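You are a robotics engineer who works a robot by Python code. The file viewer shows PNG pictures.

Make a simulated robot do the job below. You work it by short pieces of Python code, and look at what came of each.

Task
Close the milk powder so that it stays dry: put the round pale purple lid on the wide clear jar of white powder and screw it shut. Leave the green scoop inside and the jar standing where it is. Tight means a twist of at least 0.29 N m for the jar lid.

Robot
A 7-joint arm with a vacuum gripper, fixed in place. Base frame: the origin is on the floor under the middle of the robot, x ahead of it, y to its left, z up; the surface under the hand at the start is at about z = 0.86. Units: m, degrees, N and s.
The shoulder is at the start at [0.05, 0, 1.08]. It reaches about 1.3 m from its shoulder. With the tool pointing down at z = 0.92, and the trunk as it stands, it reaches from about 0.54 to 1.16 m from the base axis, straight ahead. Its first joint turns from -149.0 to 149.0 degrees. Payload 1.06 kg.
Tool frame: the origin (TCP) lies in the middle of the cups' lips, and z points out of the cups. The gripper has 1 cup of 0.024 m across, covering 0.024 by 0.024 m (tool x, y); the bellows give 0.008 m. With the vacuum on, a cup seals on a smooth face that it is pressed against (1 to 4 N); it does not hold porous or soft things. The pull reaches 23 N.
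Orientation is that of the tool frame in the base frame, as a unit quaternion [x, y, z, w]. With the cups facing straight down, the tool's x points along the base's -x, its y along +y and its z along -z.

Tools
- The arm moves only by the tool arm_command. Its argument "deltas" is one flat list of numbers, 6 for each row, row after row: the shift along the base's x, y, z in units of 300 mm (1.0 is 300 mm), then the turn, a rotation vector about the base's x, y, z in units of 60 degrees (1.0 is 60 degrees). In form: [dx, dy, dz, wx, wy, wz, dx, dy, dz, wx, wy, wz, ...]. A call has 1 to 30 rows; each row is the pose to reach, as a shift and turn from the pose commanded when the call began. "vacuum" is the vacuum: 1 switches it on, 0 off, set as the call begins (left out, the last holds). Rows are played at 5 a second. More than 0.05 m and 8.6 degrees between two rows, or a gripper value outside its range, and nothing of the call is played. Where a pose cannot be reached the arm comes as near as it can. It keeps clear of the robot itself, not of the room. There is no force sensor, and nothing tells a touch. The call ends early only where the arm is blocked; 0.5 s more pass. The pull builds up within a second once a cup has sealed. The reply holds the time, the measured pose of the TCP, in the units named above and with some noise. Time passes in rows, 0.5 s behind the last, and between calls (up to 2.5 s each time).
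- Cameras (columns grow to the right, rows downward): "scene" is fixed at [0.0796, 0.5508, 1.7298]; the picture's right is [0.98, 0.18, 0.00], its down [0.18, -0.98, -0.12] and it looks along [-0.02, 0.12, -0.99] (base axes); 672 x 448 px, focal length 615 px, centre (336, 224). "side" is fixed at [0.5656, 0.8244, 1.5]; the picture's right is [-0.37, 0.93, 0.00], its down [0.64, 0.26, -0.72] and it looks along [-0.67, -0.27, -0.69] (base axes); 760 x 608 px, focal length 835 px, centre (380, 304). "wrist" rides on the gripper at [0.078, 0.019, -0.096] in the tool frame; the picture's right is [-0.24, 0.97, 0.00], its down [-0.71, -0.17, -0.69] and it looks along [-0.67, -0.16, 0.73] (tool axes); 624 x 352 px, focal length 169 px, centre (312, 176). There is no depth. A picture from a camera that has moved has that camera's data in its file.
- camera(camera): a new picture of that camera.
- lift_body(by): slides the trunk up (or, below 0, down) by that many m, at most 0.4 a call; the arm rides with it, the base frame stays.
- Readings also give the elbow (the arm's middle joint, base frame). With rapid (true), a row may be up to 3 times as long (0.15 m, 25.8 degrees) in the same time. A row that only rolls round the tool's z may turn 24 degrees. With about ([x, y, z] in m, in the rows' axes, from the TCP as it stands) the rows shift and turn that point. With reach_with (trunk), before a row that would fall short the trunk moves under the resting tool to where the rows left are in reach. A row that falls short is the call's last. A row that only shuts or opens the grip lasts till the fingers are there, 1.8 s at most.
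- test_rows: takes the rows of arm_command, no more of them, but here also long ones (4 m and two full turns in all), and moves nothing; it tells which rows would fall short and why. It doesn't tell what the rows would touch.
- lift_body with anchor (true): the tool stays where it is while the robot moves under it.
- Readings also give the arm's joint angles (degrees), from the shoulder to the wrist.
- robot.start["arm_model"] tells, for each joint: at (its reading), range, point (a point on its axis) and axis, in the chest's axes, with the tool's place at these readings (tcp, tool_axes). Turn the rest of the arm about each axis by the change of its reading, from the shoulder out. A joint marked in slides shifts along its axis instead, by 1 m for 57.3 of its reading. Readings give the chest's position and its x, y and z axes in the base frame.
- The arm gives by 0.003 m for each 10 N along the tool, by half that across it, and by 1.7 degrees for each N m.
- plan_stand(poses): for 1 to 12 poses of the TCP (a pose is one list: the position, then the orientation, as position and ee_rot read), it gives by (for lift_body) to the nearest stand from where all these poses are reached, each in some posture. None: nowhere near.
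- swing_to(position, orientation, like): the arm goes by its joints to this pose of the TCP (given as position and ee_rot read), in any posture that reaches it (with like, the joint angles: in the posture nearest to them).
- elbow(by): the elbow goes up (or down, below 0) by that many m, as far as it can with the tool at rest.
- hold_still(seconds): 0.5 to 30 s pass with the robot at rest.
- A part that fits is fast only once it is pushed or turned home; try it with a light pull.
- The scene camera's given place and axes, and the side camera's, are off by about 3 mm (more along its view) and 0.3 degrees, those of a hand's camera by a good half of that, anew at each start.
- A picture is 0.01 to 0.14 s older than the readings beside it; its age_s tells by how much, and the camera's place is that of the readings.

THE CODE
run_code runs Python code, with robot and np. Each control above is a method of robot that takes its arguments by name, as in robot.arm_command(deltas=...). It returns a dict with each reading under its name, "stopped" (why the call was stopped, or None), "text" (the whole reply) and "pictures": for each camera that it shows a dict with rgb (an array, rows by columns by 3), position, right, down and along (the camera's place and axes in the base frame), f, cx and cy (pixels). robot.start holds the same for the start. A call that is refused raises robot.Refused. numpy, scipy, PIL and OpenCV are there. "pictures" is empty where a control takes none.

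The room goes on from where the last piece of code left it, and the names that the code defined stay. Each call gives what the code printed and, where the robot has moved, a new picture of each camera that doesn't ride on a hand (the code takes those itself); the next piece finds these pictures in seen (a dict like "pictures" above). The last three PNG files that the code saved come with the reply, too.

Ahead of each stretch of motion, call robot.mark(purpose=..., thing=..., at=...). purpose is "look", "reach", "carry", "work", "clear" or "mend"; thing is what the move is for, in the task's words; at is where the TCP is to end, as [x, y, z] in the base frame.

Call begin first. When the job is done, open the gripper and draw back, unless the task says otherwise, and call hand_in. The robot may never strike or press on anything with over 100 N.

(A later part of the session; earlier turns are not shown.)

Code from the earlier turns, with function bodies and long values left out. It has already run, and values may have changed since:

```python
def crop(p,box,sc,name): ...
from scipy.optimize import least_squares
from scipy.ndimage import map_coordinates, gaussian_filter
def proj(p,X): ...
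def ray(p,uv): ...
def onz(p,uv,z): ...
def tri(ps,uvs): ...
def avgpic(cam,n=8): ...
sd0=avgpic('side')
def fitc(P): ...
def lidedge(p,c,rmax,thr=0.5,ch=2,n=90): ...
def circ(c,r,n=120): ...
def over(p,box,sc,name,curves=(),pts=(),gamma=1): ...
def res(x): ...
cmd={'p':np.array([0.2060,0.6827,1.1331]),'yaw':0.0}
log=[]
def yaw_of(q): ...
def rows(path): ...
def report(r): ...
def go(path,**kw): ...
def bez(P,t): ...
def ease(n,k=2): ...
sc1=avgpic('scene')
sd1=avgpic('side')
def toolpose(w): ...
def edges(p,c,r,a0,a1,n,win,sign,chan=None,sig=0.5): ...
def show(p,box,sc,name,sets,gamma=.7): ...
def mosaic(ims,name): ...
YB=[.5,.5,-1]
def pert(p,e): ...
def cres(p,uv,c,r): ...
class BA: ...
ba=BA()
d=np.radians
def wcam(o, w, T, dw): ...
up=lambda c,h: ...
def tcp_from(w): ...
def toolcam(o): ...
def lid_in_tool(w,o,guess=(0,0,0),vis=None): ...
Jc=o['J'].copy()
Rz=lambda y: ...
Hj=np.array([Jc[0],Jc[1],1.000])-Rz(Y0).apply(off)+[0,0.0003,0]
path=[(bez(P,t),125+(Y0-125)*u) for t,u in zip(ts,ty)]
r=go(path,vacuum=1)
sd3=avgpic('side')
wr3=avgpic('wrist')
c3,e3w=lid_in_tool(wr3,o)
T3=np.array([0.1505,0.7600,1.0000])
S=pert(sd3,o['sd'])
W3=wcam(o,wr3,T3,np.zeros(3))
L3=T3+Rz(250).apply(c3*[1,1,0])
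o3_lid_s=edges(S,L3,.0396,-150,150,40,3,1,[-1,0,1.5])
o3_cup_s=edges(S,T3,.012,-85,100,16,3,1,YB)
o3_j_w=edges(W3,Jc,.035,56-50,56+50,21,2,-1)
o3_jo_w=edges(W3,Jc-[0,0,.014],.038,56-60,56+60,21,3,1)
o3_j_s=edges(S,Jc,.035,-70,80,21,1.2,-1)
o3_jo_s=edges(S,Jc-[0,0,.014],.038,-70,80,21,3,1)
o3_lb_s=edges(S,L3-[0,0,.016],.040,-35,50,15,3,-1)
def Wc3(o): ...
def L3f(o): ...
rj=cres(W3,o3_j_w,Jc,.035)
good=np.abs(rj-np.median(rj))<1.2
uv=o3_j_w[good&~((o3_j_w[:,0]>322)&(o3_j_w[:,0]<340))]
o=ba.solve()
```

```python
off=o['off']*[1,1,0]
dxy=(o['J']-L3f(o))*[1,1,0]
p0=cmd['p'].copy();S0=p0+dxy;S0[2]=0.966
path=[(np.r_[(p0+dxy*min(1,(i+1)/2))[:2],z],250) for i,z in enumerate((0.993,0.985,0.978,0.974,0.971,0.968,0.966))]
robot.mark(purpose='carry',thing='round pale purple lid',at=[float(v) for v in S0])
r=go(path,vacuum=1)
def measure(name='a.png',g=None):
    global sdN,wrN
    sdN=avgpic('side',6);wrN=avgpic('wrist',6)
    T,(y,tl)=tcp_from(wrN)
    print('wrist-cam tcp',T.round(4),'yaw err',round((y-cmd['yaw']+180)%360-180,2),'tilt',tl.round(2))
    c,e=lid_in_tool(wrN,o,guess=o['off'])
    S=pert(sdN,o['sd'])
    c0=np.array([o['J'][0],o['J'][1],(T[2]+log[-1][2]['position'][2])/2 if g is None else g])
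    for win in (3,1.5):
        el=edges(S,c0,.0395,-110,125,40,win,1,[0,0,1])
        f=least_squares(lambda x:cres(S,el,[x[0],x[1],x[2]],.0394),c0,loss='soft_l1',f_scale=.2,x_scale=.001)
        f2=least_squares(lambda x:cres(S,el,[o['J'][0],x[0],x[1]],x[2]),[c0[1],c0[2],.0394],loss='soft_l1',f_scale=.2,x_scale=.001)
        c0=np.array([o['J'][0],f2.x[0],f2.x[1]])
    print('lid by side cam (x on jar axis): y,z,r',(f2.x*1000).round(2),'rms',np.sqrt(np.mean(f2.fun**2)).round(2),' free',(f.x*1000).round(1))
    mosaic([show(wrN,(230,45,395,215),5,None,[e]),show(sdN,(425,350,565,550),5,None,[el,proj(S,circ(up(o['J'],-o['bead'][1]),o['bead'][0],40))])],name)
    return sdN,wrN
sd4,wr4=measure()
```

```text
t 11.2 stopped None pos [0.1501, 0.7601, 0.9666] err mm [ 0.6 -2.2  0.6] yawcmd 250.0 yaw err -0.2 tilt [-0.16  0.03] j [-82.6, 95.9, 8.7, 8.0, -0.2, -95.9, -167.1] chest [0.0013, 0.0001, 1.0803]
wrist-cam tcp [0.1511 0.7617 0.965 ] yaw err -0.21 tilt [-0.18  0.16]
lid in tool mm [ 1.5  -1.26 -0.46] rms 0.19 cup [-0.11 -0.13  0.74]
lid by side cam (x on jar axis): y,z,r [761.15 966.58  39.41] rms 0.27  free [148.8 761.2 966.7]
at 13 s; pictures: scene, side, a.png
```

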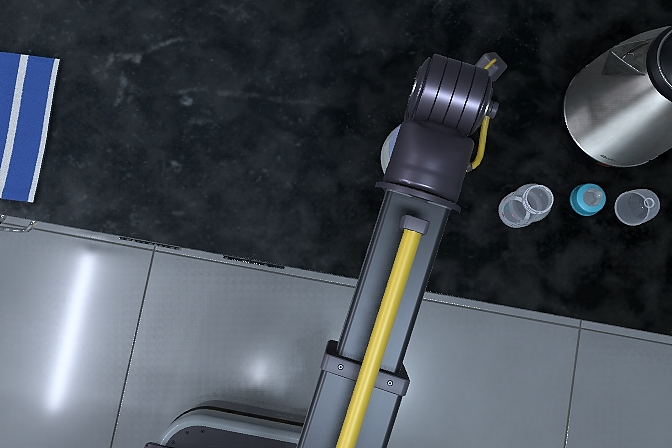

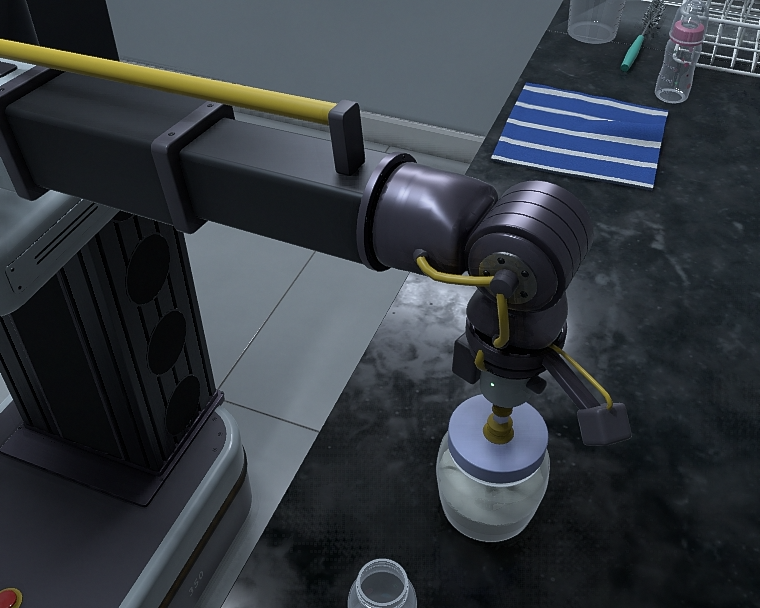

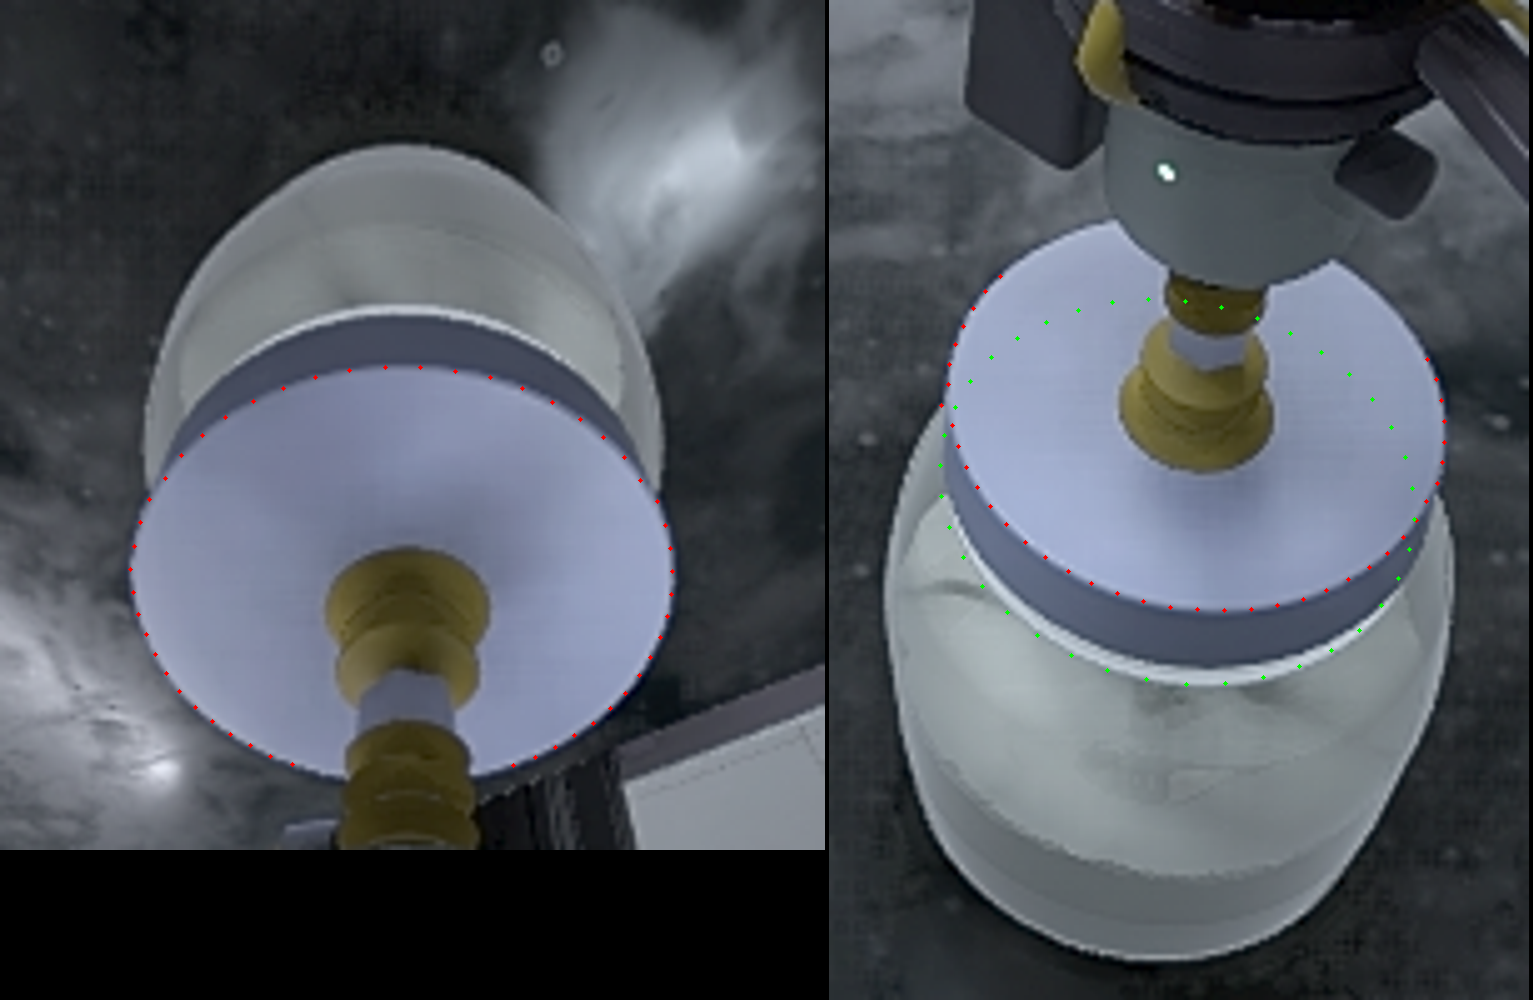

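```python
def jaroutline(p,ref=None):
    im=gaussian_filter(p['rgbf'].mean(2),.5);c=np.array([491.,490.]);out=[]
    for a in np.radians(np.arange(-25,206,15)):
        rs=np.arange(44,66,.05);g=map_coordinates(im,[c[1]+rs*np.sin(a)-.5,c[0]+rs*np.cos(a)-.5],order=1)
        out.append(rs[np.argmin(np.gradient(gaussian_filter(g,8)))])
    return np.array(out)
print(np.arange(-25,206,15))
b0=jaroutline(sd1)
print((jaroutline(sd3)-b0).round(1));print((jaroutline(sd4)-b0).round(1))
sd4b=avgpic('side');print((jaroutline(sd4b)-b0).round(1))
a=sd3['rgbf'].mean(2);b=sd4b['rgbf'].mean(2)
im=np.clip(np.dstack([a,b,b])*1.4,0,255).astype(np.uint8)
crop({'rgb':im},(425,420,565,550),8,'a.png')
```

```text
[-25 -10   5  20  35  50  65  80  95 110 125 140 155 170 185 200]
[-0.1  0.   0.   0.   0.   0.   0.   0.   0.   0.   0.   0.   0.  -0.
 -0.1 -0. ]
[13.   1.6  1.4  1.2  1.2  1.2  0.5  0.6  0.  -0.2 -0.6 -1.1 -1.2 -1.1
 -1.6 -1.1]
[13.   1.2  1.1  1.1  0.9  1.   0.2  0.  -0.1 -0.3 -0.7 -1.1 -1.2 -1.2
 -1.7 -1.1]
at 16 s; pictures: a.png
```

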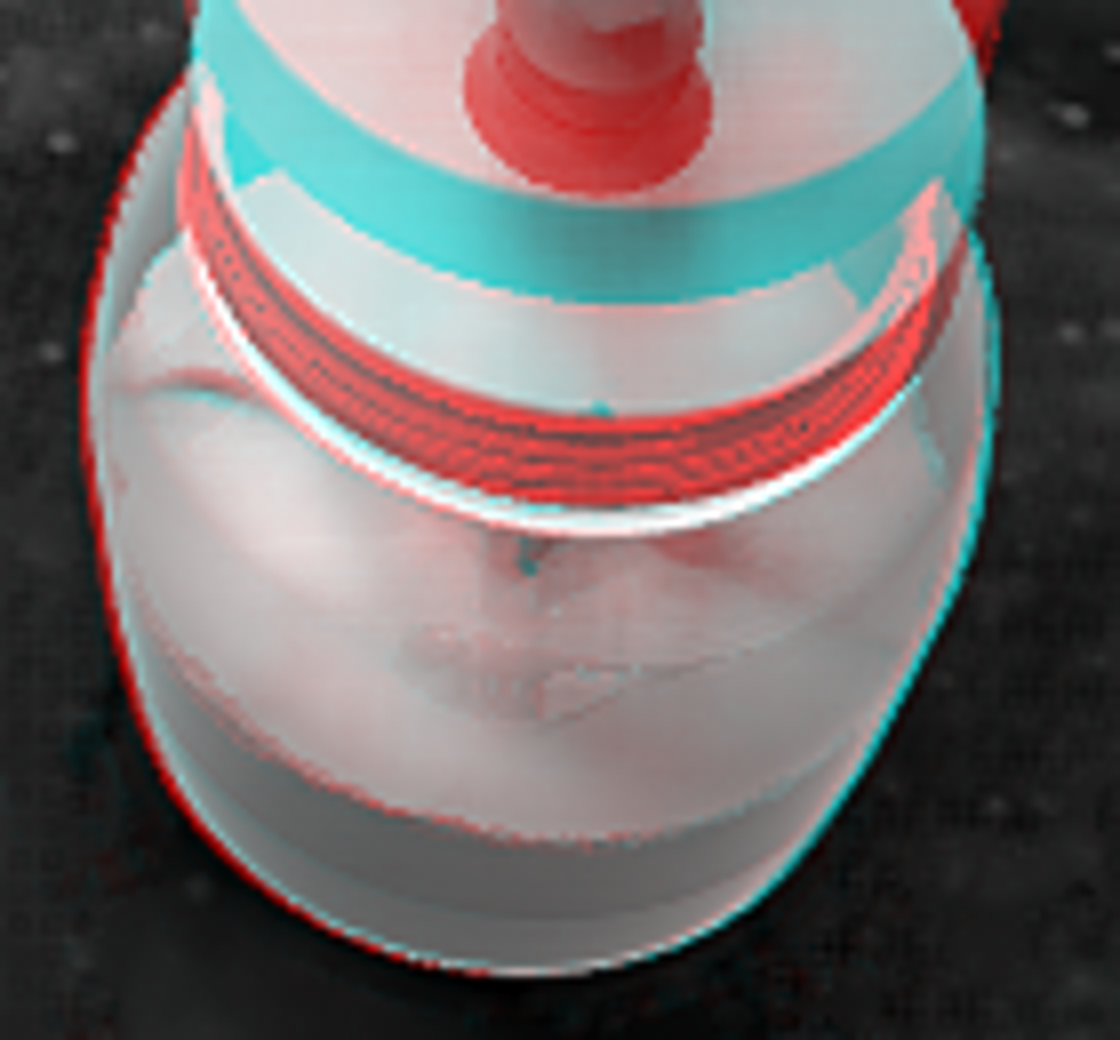

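```python
AX=cmd['p']+Rz(250).apply(off)      # lid axis in commanded coordinates
def at(y,z): 
    p=AX-Rz(y).apply(off);p[2]=z;return (p,y)
ys=[244,232]+list(np.arange(214,69,-18))
path=[at(250,0.9635)]+[at(y,0.962-0.004*(250-y)/360) for y in ys]
robot.mark(purpose='work',thing='round pale purple lid',at=[float(v) for v in path[-1][0]])
try:
    r=go(path,vacuum=1)
except robot.Refused as e:
    print('refused',e)
    path=[at(250,0.9635)]+[at(y,0.962-0.004*(250-y)/360) for y in 250-180*ease(23,1)]
    r=go(path,vacuum=1)
print(r['text'])
sd5,wr5=measure()
print((jaroutline(sd5)-b0).round(1))
```

```text
t 19.0 stopped None pos [0.1459, 0.7596, 0.9621] err mm [-0.5 -1.2  2.1] yawcmd 70.0 yaw err 0.21 tilt [-0.25 -0.04] j [-82.8, 95.6, 8.6, 8.0, -0.2, -95.6, 12.6] chest [0.0012, 0.0, 1.0802]
time: 19.0
position: [0.1459, 0.7596, 0.9621]
ee_rot: [-0.575, 0.818, -0.001, 0.002]
joint angles: [-82.8, 95.6, 8.6, 8.0, -0.2, -95.6, 12.6]
elbow: [0.1325, 0.6615, 1.1439]
joints allow a turn about the tool's z of: [160.0, -180.0]
trunk travel left (down, up): [-0.575, 0.135]
chest position: [0.0012, 0.0, 1.0802]
chest axes: [[1.0, 0.0001, 0.0001], [-0.0001, 1.0, 0.0002], [-0.0001, -0.0002, 1.0]]
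wrist-cam tcp [0.1464 0.7591 0.9617] yaw err 0.16 tilt [-0.14 -0.09]
lid in tool mm [ 0.54 -0.97  2.37] rms 0.35 cup [-0.32  0.02  3.03]
lid by side cam (x on jar axis): y,z,r [760.15 966.46  39.33] rms 0.35  free [147.9 760.  965.5]
[11.9  0.  -0.2 -0.5 -0.9 -1.  -1.6 -1.7 -2.  -1.6 -1.7 -1.3 -1.  -1.
 -0.7 -0.1]
at 21 s; pictures: scene, side, a.png
```

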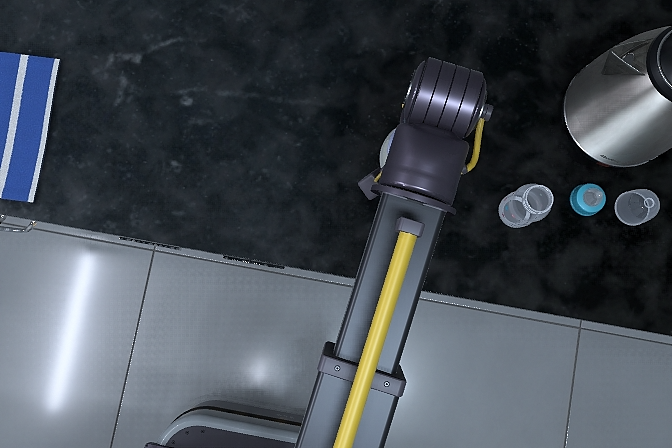

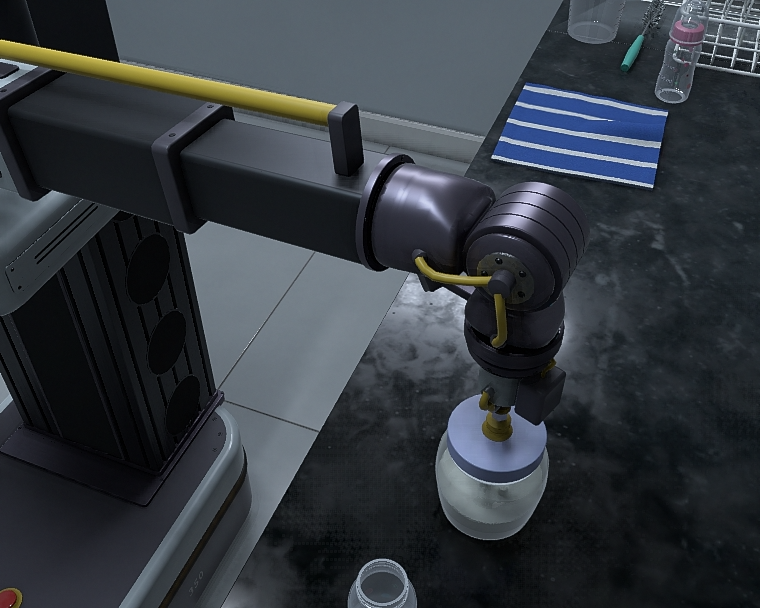

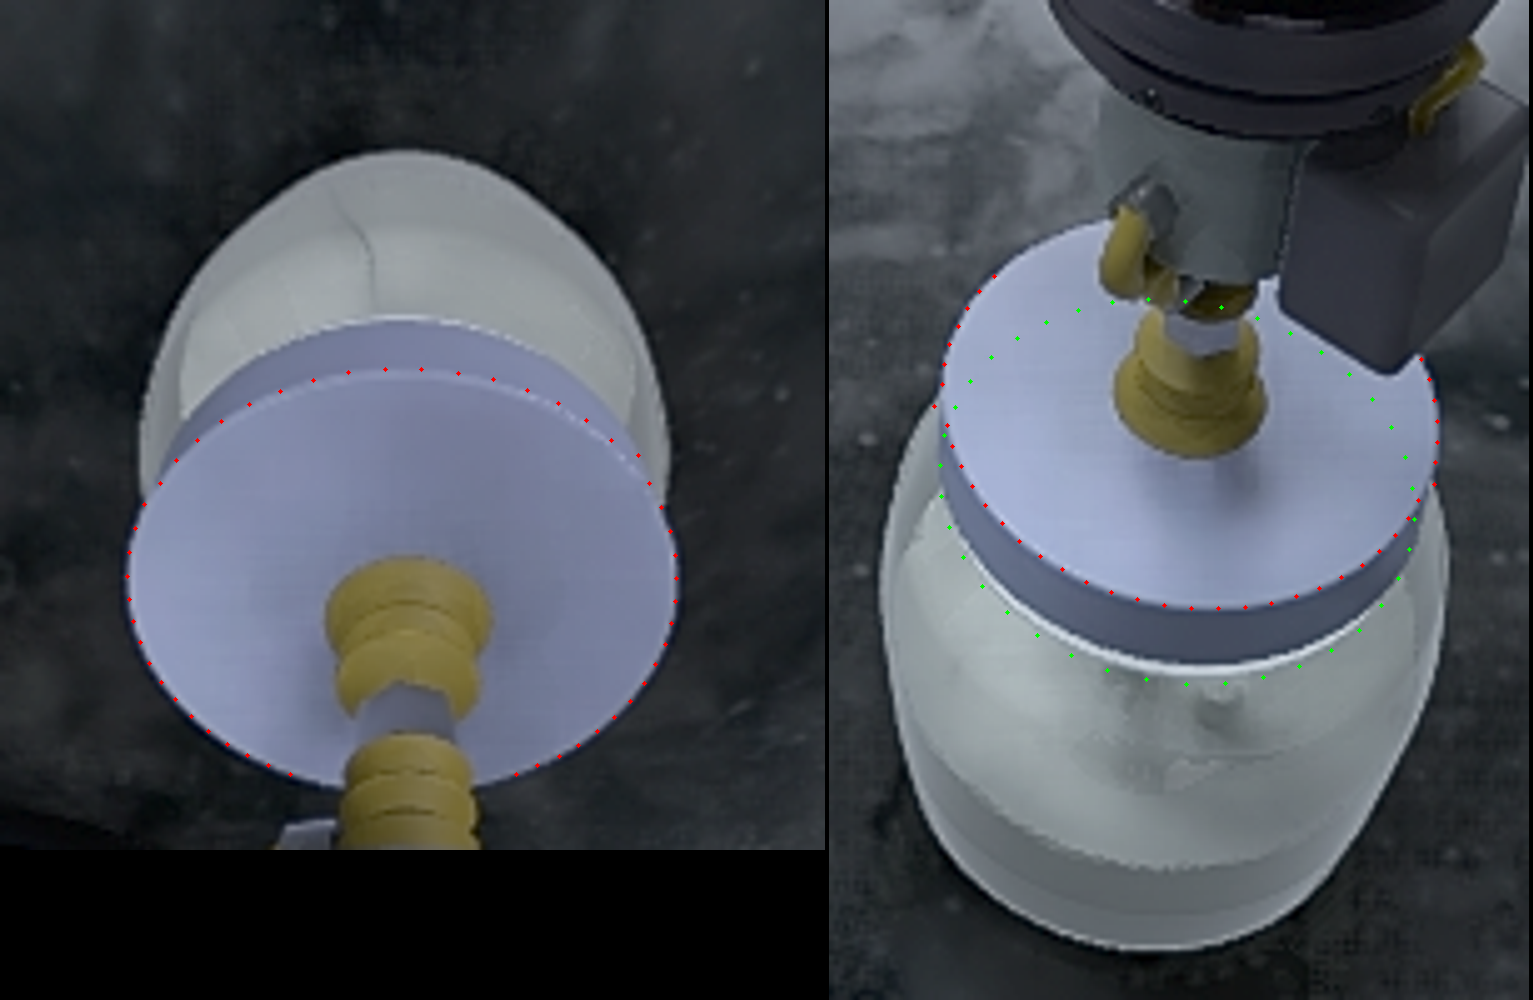

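```python
angs=np.radians(np.arange(-25,206,15))
def jarshift(p):
    dr=(jaroutline(p)-b0)[1:-1];a=angs[1:-1]
    # local normal of the outline
    pts=np.c_[np.cos(angs),np.sin(angs)]*b0[:,None];t=np.gradient(pts,axis=0);n=np.c_[t[:,1],-t[:,0]];n/=np.linalg.norm(n,axis=1)[:,None]
    n=n[1:-1];rad=np.c_[np.cos(a),np.sin(a)];y=dr*(n*rad).sum(1)
    f=least_squares(lambda x:n@x-y,[0,0],loss='soft_l1',f_scale=.2)
    S=pert(sd0,o['sd']);c=np.array([o['J'][0],o['J'][1],.89]);q=proj(S,c)
    return (onz(S,q+f.x,.89)[0]-c),np.sqrt(np.mean(f.fun**2))
for p in(sd3,sd4b,sd5): print(jarshift(p))
Cr,er=tri([pert(sc1,o['sc']),pert(sd0,o['sd'])],[np.array([413.6,184.7]),np.array([448.6,468.6])]);print(Cr,er)
az=lambda P,c:(np.degrees(np.arctan2(P[...,1]-c[1],P[...,0]-c[0])).round(1),np.linalg.norm(P[...,:2]-c[:2],axis=-1).round(4))
print('orig',az(Cr,o['J']))
sh,_=jarshift(sd5)
W5=wcam(o,wr5,np.array([.1461,.7594,.9619]),np.zeros(3))
for z in(.885,.895,.905):
    print(z,'wr5',az(onz(W5,np.array([[230+373/5,45+300/5],[230+372/5,45+260/5],[230+360/5,45+230/5]]),z),o['J']+sh),
      'sc1',az(onz(pert(sc1,o['sc']),np.array([[372+458/11,112+770/11],[372+458/11,112+825/11]]),z),o['J']))
mosaic([show(sd3,(425,420,565,550),6,None,[],gamma=1),show(sd5,(425,420,565,550),6,None,[],gamma=1)],'a.png')
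sc5=avgpic('scene')
mosaic([show(sc1,(372,112,462,202),8,None,[],gamma=1),show(sc5,(372,112,462,202),8,None,[],gamma=1)],'b.png')
```

```text
(array([-9.80619040e-06,  1.30004316e-05,  0.00000000e+00]), np.float64(0.025672685770912206))
(array([-0.00050327,  0.00099359,  0.        ]), np.float64(0.15907778909505893))
(array([-0.00190597, -0.00026759,  0.        ]), np.float64(0.22331312827276437))
[0.15263564 0.72551908 0.90178596] [array([0.15428453, 0.55459066]), array([ 0.89810503, -0.13466298])]
orig (np.float64(-83.5), np.float64(0.0349))
0.885 wr5 (array([-101.6, -107.9, -106.9]), array([0.0191, 0.0264, 0.0322])) sc1 (array([-80.3, -80.4]), array([0.027, 0.034]))
0.895 wr5 (array([-106.2, -110.5, -109.2]), array([0.0225, 0.0295, 0.0349])) sc1 (array([-82.7, -82.3]), array([0.029, 0.036]))
0.905 wr5 (array([-109.6, -112.5, -111.1]), array([0.026 , 0.0326, 0.0377])) sc1 (array([-84.8, -84.1]), array([0.0311, 0.0379]))
at 24 s; pictures: a.png, b.png
```

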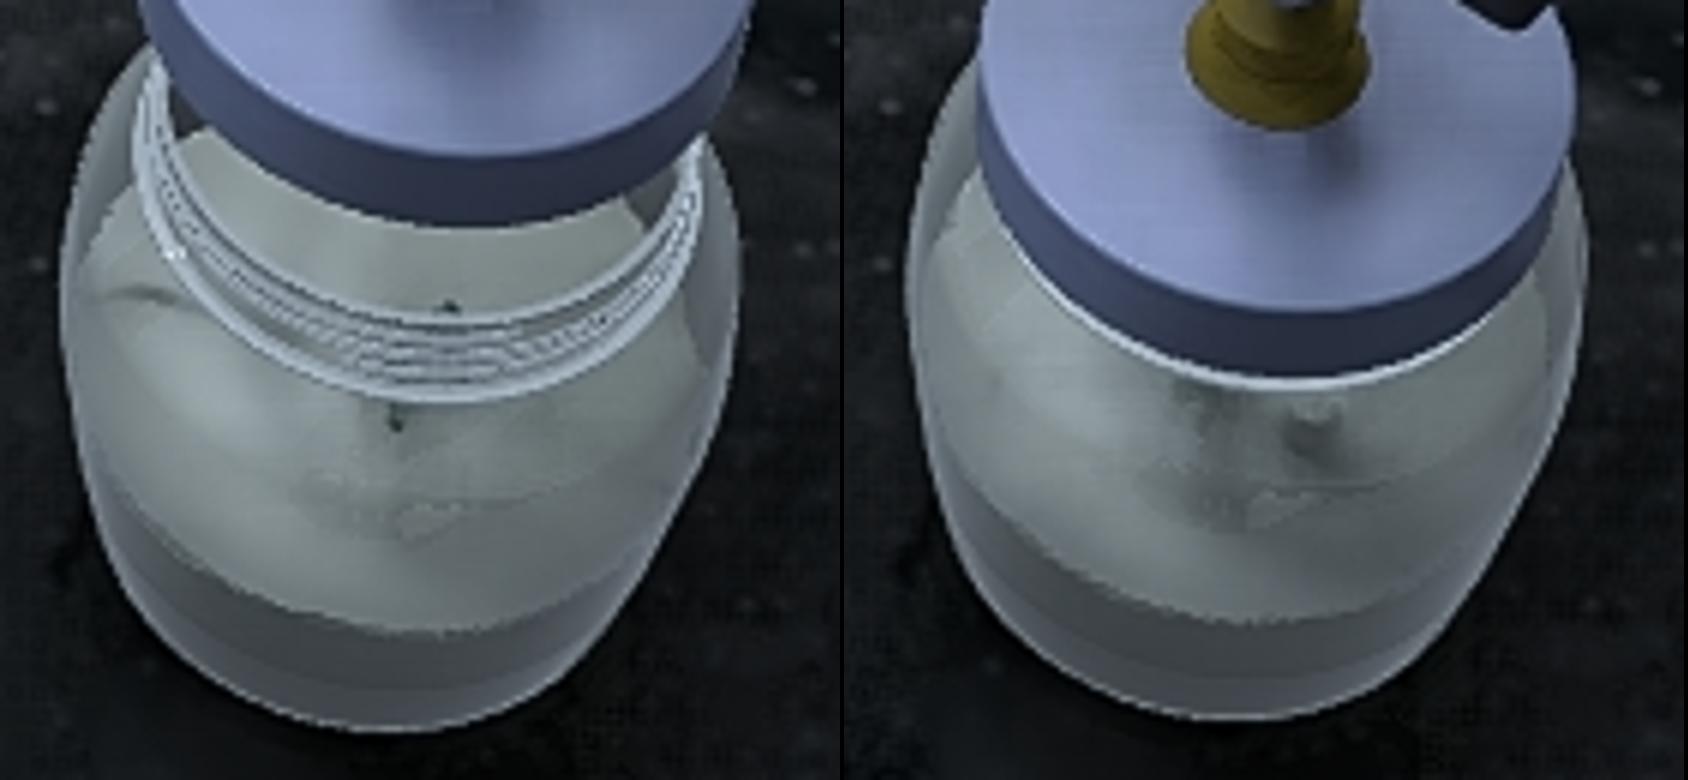

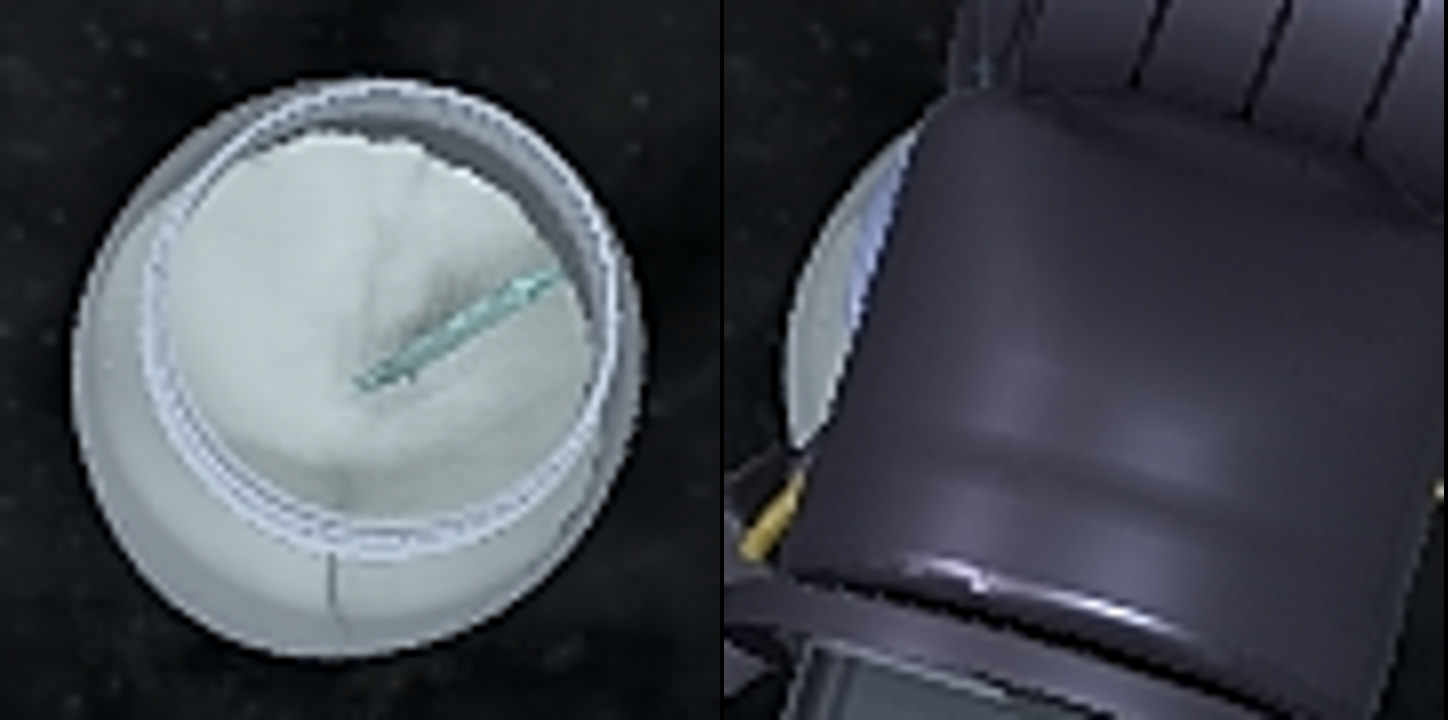

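```python
path=[at(70,0.954),at(70,0.9495),at(70,0.947)]+[at(y,0.9468-0.004*(70-y)/360) for y in (62,48,34,20,10)]
robot.mark(purpose='work',thing='round pale purple lid',at=[float(v) for v in path[-1][0]])
r=go(path,vacuum=1)
print(r['text'])
sd6,wr6=measure(g=.964)
print(jarshift(sd6))
```

```text
t 26.1 stopped None pos [0.1458, 0.7612, 0.9546] err mm [-0.8 -1.3  8.5] yawcmd 10.0 yaw err -0.02 tilt [-0.08 -0.35] j [-82.8, 95.0, 8.6, 8.0, -0.1, -94.8, 72.7] chest [-0.0004, -0.0011, 1.0806]
time: 26.1
position: [0.1458, 0.7612, 0.9546]
ee_rot: [-0.087, 0.996, 0.003, 0.001]
joint angles: [-82.8, 95.0, 8.6, 8.0, -0.1, -94.8, 72.7]
elbow: [0.136, 0.6617, 1.1382]
joints allow a turn about the tool's z of: [100.0, -240.0]
trunk travel left (down, up): [-0.575, 0.135]
chest position: [-0.0004, -0.0011, 1.0806]
chest axes: [[1.0, -0.0002, 0.0003], [0.0002, 1.0, 0.0016], [-0.0003, -0.0016, 1.0]]
wrist-cam tcp [0.1475 0.7612 0.9539] yaw err 0.09 tilt [-0.18 -0.38]
lid in tool mm [-2.2  -0.98  4.66] rms 1.31 cup [ 14.61  -3.74 -19.88]
lid by side cam (x on jar axis): y,z,r [760.31 965.55  39.31] rms 0.24  free [147.7 760.2 964.3]
(array([-1.76507049e-03, -4.06430835e-05,  0.00000000e+00]), np.float64(0.27846944145303476))
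at 28 s; pictures: scene, side, a.png
```

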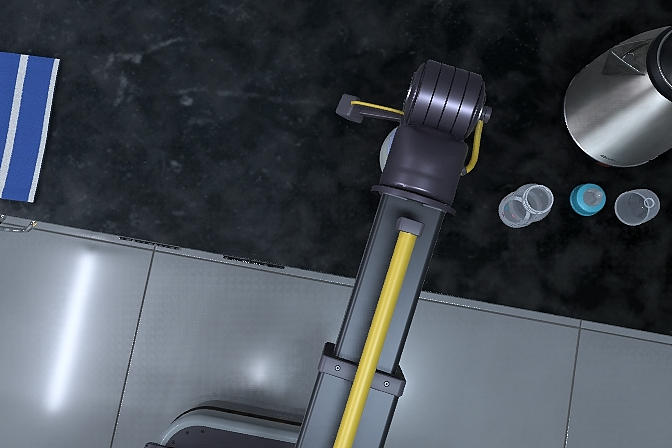

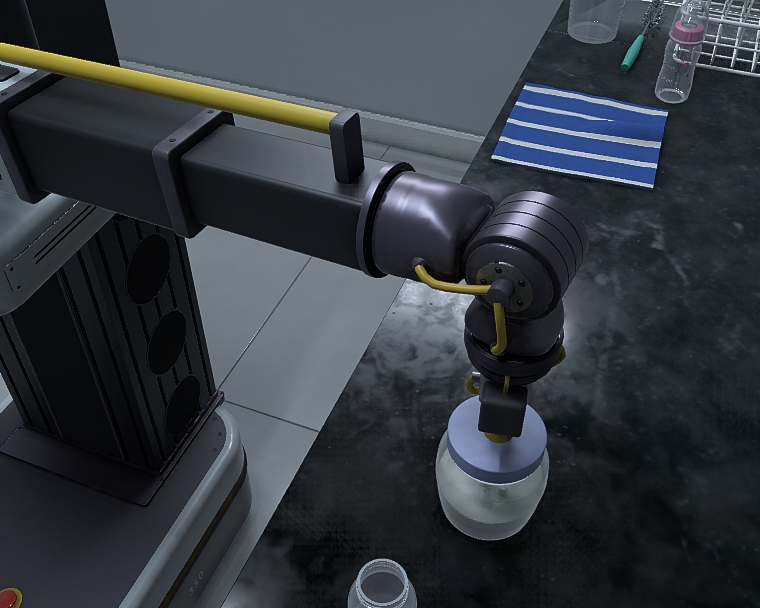

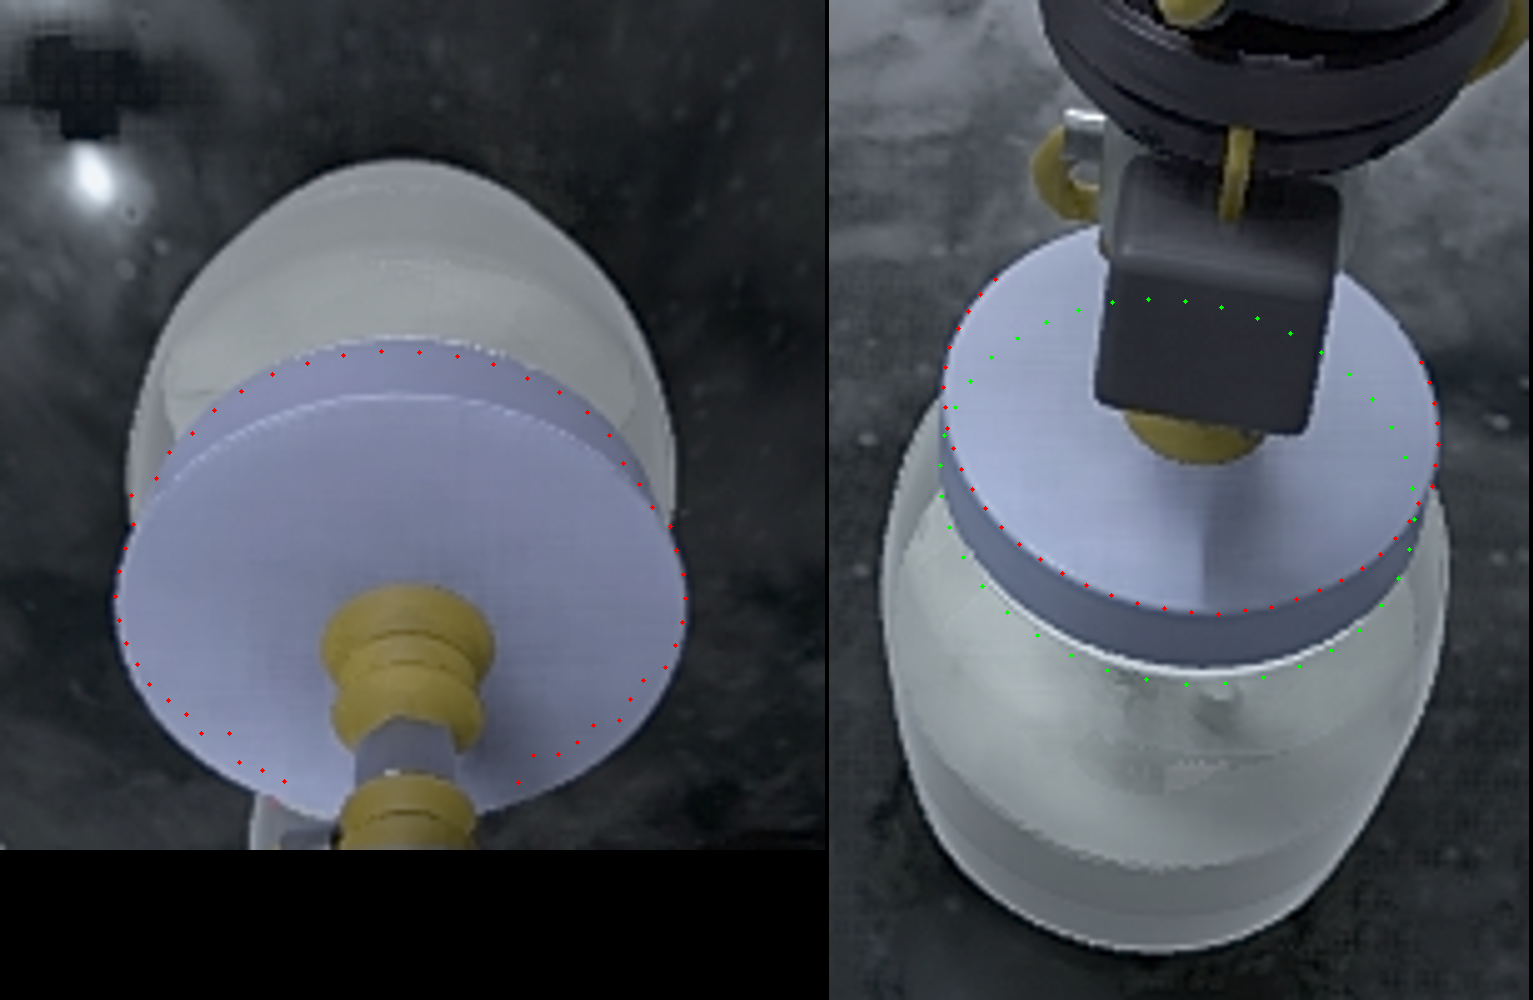

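```python
def polar(p,sh,z=.9):
    S=pert(sd0,o['sd']);c=o['J']+sh
    A=np.radians(np.arange(-110,110,.5));Rr=np.arange(.018,.043,.0004)
    X=np.stack([c[0]+Rr[:,None]*np.cos(A),c[1]+Rr[:,None]*np.sin(A),np.full((len(Rr),len(A)),z)],-1)
    uv=proj(S,X.reshape(-1,3));g=p['rgbf'].mean(2)
    return map_coordinates(g,[uv[:,1]-.5,uv[:,0]-.5],order=1).reshape(len(Rr),len(A))
def lidz(p):
    S=pert(p,o['sd']);sh,_=jarshift(p);c=np.array([o['J'][0]+sh[0],o['J'][1]+sh[1],.964])
    for win in(2.5,1.2):
        el=edges(S,c,.0394,-45,60,30,win,1,[0,0,1])
        f=least_squares(lambda x:cres(S,el,[c[0],c[1],x[0]],.0394),[c[2]],loss='soft_l1',f_scale=.2,x_scale=.001);c[2]=f.x[0]
    return round(c[2]*1000,2),(sh*1000).round(1)
for p in(sd4b,sd5,sd6): print(lidz(p))
path=[at(y,z) for y,z in ((5,.9445),(-8,.9435),(-22,.9432),(-36,.943),(-45,.943))]
robot.mark(purpose='work',thing='round pale purple lid',at=[float(v) for v in path[-1][0]])
r=go(path,vacuum=1)
print(r['text'])
def look(prev,name='a.png'):
    sd=avgpic('side',8);wr=avgpic('wrist',4)
    T,(y,tl)=tcp_from(wr)
    print('wrist-cam tcp',T.round(4),'yaw err',round((y-cmd['yaw']+180)%360-180,2),'tilt',tl.round(2),'lid z, jar shift',lidz(sd))
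    mosaic([show(prev,(425,420,565,550),6,None,[],gamma=1),show(sd,(425,420,565,550),6,None,[],gamma=1)],name)
    show(wr,(220,45,405,225),5,'b.png',[])
    return sd,wr
sd7,wr7=look(sd6)
```

```text
(np.float64(965.99), array([-0.5,  1. ,  0. ]))
(np.float64(963.81), array([-1.9, -0.3,  0. ]))
(np.float64(963.08), array([-1.8, -0. ,  0. ]))
t 29.1 stopped None pos [0.1474, 0.7623, 0.9546] err mm [-0.6 -0.9 11.6] yawcmd -45.0 yaw err 0.23 tilt [-0.13 -0.32] j [-82.7, 94.9, 8.6, 8.1, 0.0, -94.7, 127.4] chest [-0.0005, -0.0014, 1.0806]
time: 29.1
position: [0.1474, 0.7623, 0.9546]
ee_rot: [0.381, 0.925, 0.003, 0.0]
joint angles: [-82.7, 94.9, 8.6, 8.1, 0.0, -94.7, 127.4]
elbow: [0.135, 0.6623, 1.1346]
joints allow a turn about the tool's z of: [40.0, -300.0]
trunk travel left (down, up): [-0.575, 0.135]
chest position: [-0.0005, -0.0014, 1.0806]
chest axes: [[1.0, 0.0001, 0.0004], [-0.0001, 1.0, 0.0019], [-0.0004, -0.0019, 1.0]]
wrist-cam tcp [0.149  0.7608 0.9535] yaw err 0.21 tilt [-0.14 -0.29] lid z, jar shift (np.float64(962.46), array([-1.7,  0.1,  0. ]))
at 31 s; pictures: scene, side, a.png, b.png
```

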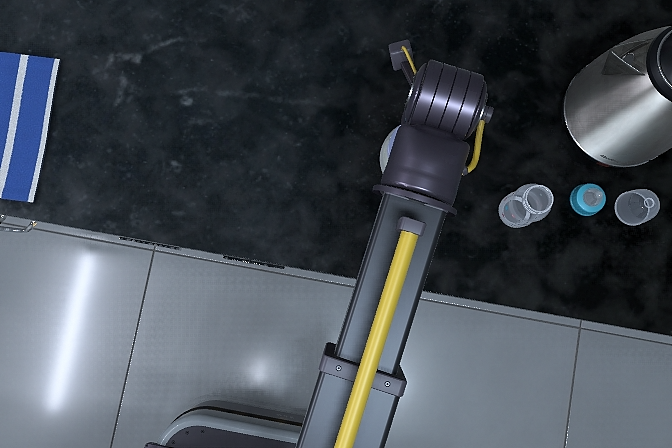

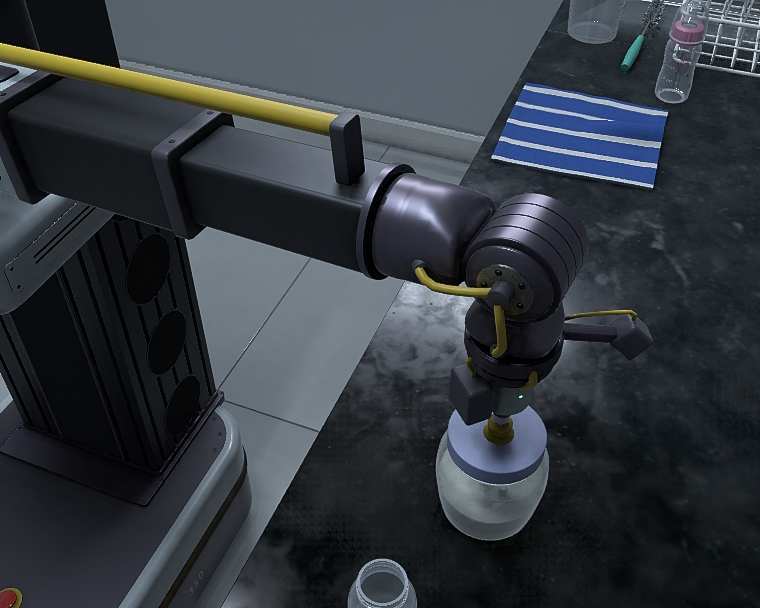

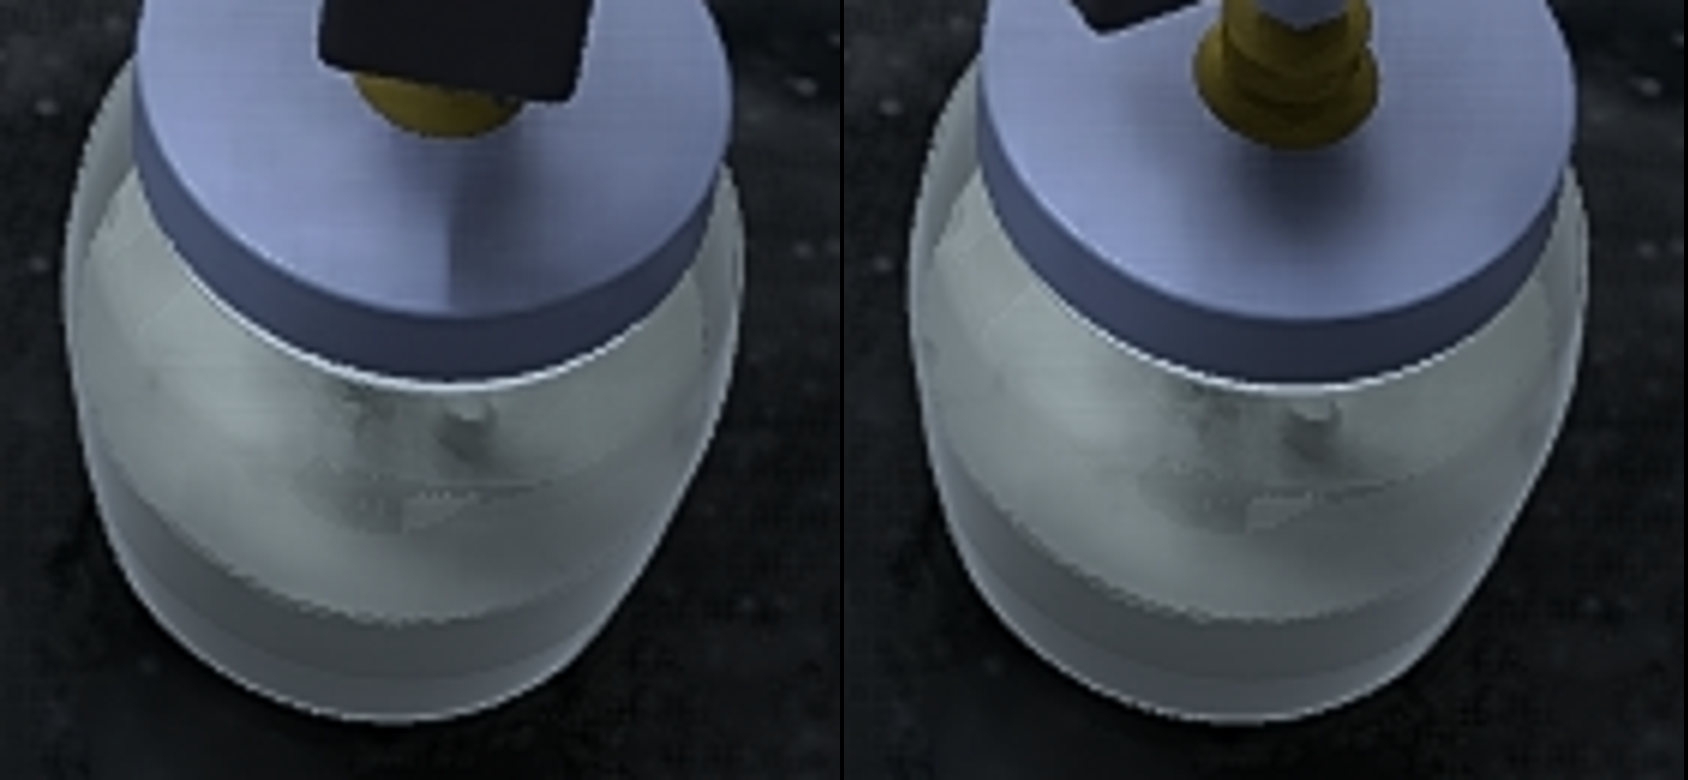

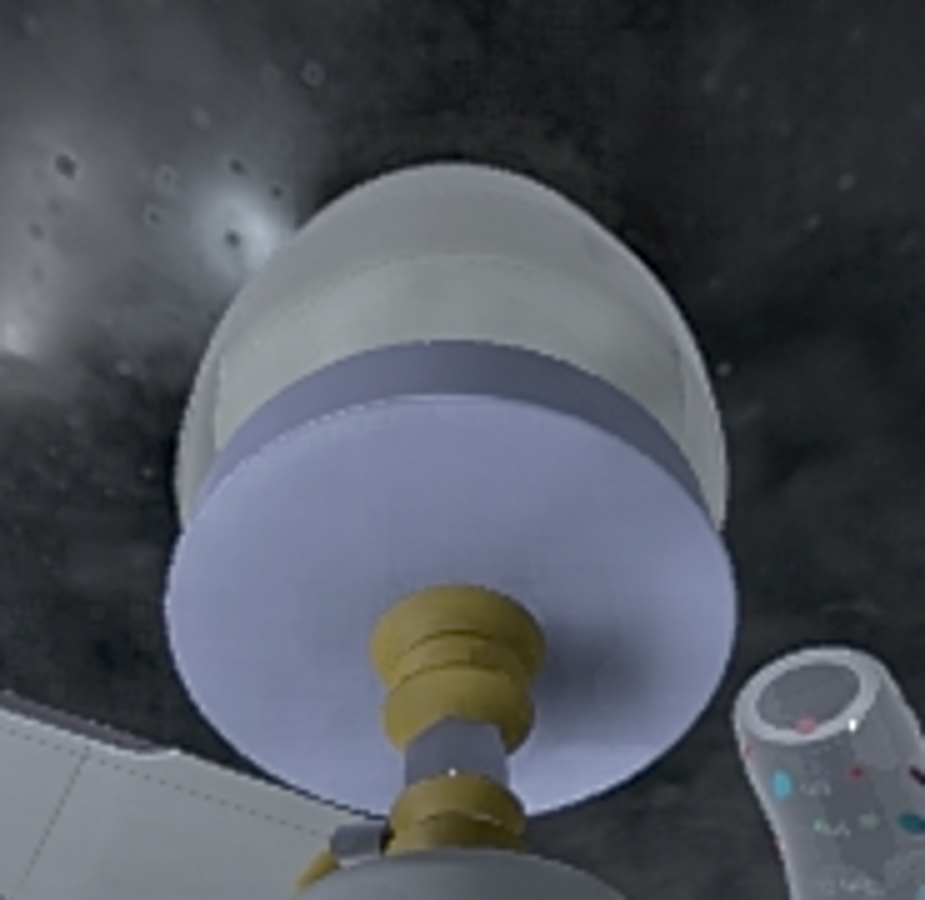

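```python
path=[at(y,z) for y,z in ((-53,.9428),(-65,.9426),(-76,.9425),(-83,.9424),(-87,.9424))]
print(robot.test_rows(deltas=rows(path))['text'])
robot.mark(purpose='work',thing='round pale purple lid',at=[float(v) for v in path[-1][0]])
r=go(path,vacuum=1)
print(r['text'])
sd8,wr8=look(sd7)
```

```text
every row is in reach
t 34.8 stopped None pos [0.1489, 0.7597, 0.954] err mm [-0.2 -3.1 11.6] yawcmd -87.0 yaw err 0.08 tilt [-0.23 -0.41] j [-82.6, 94.8, 8.6, 8.1, -0.1, -94.6, 169.5] chest [-0.0005, -0.0014, 1.0806]
time: 34.8
position: [0.1489, 0.7597, 0.954]
ee_rot: [0.688, 0.726, 0.004, -0.001]
joint angles: [-82.6, 94.8, 8.6, 8.1, -0.1, -94.6, 169.5]
elbow: [0.1365, 0.6623, 1.1354]
joints allow a turn about the tool's z of: [0.0, -340.0]
trunk travel left (down, up): [-0.575, 0.135]
chest position: [-0.0005, -0.0014, 1.0806]
chest axes: [[1.0, 0.0, 0.0004], [0.0, 1.0, 0.0019], [-0.0004, -0.0019, 1.0]]
wrist-cam tcp [0.1497 0.7611 0.9532] yaw err 0.05 tilt [-0.18 -0.37] lid z, jar shift (np.float64(961.98), array([-1.5,  0.3,  0. ]))
at 36 s; pictures: scene, side, a.png, b.png
```

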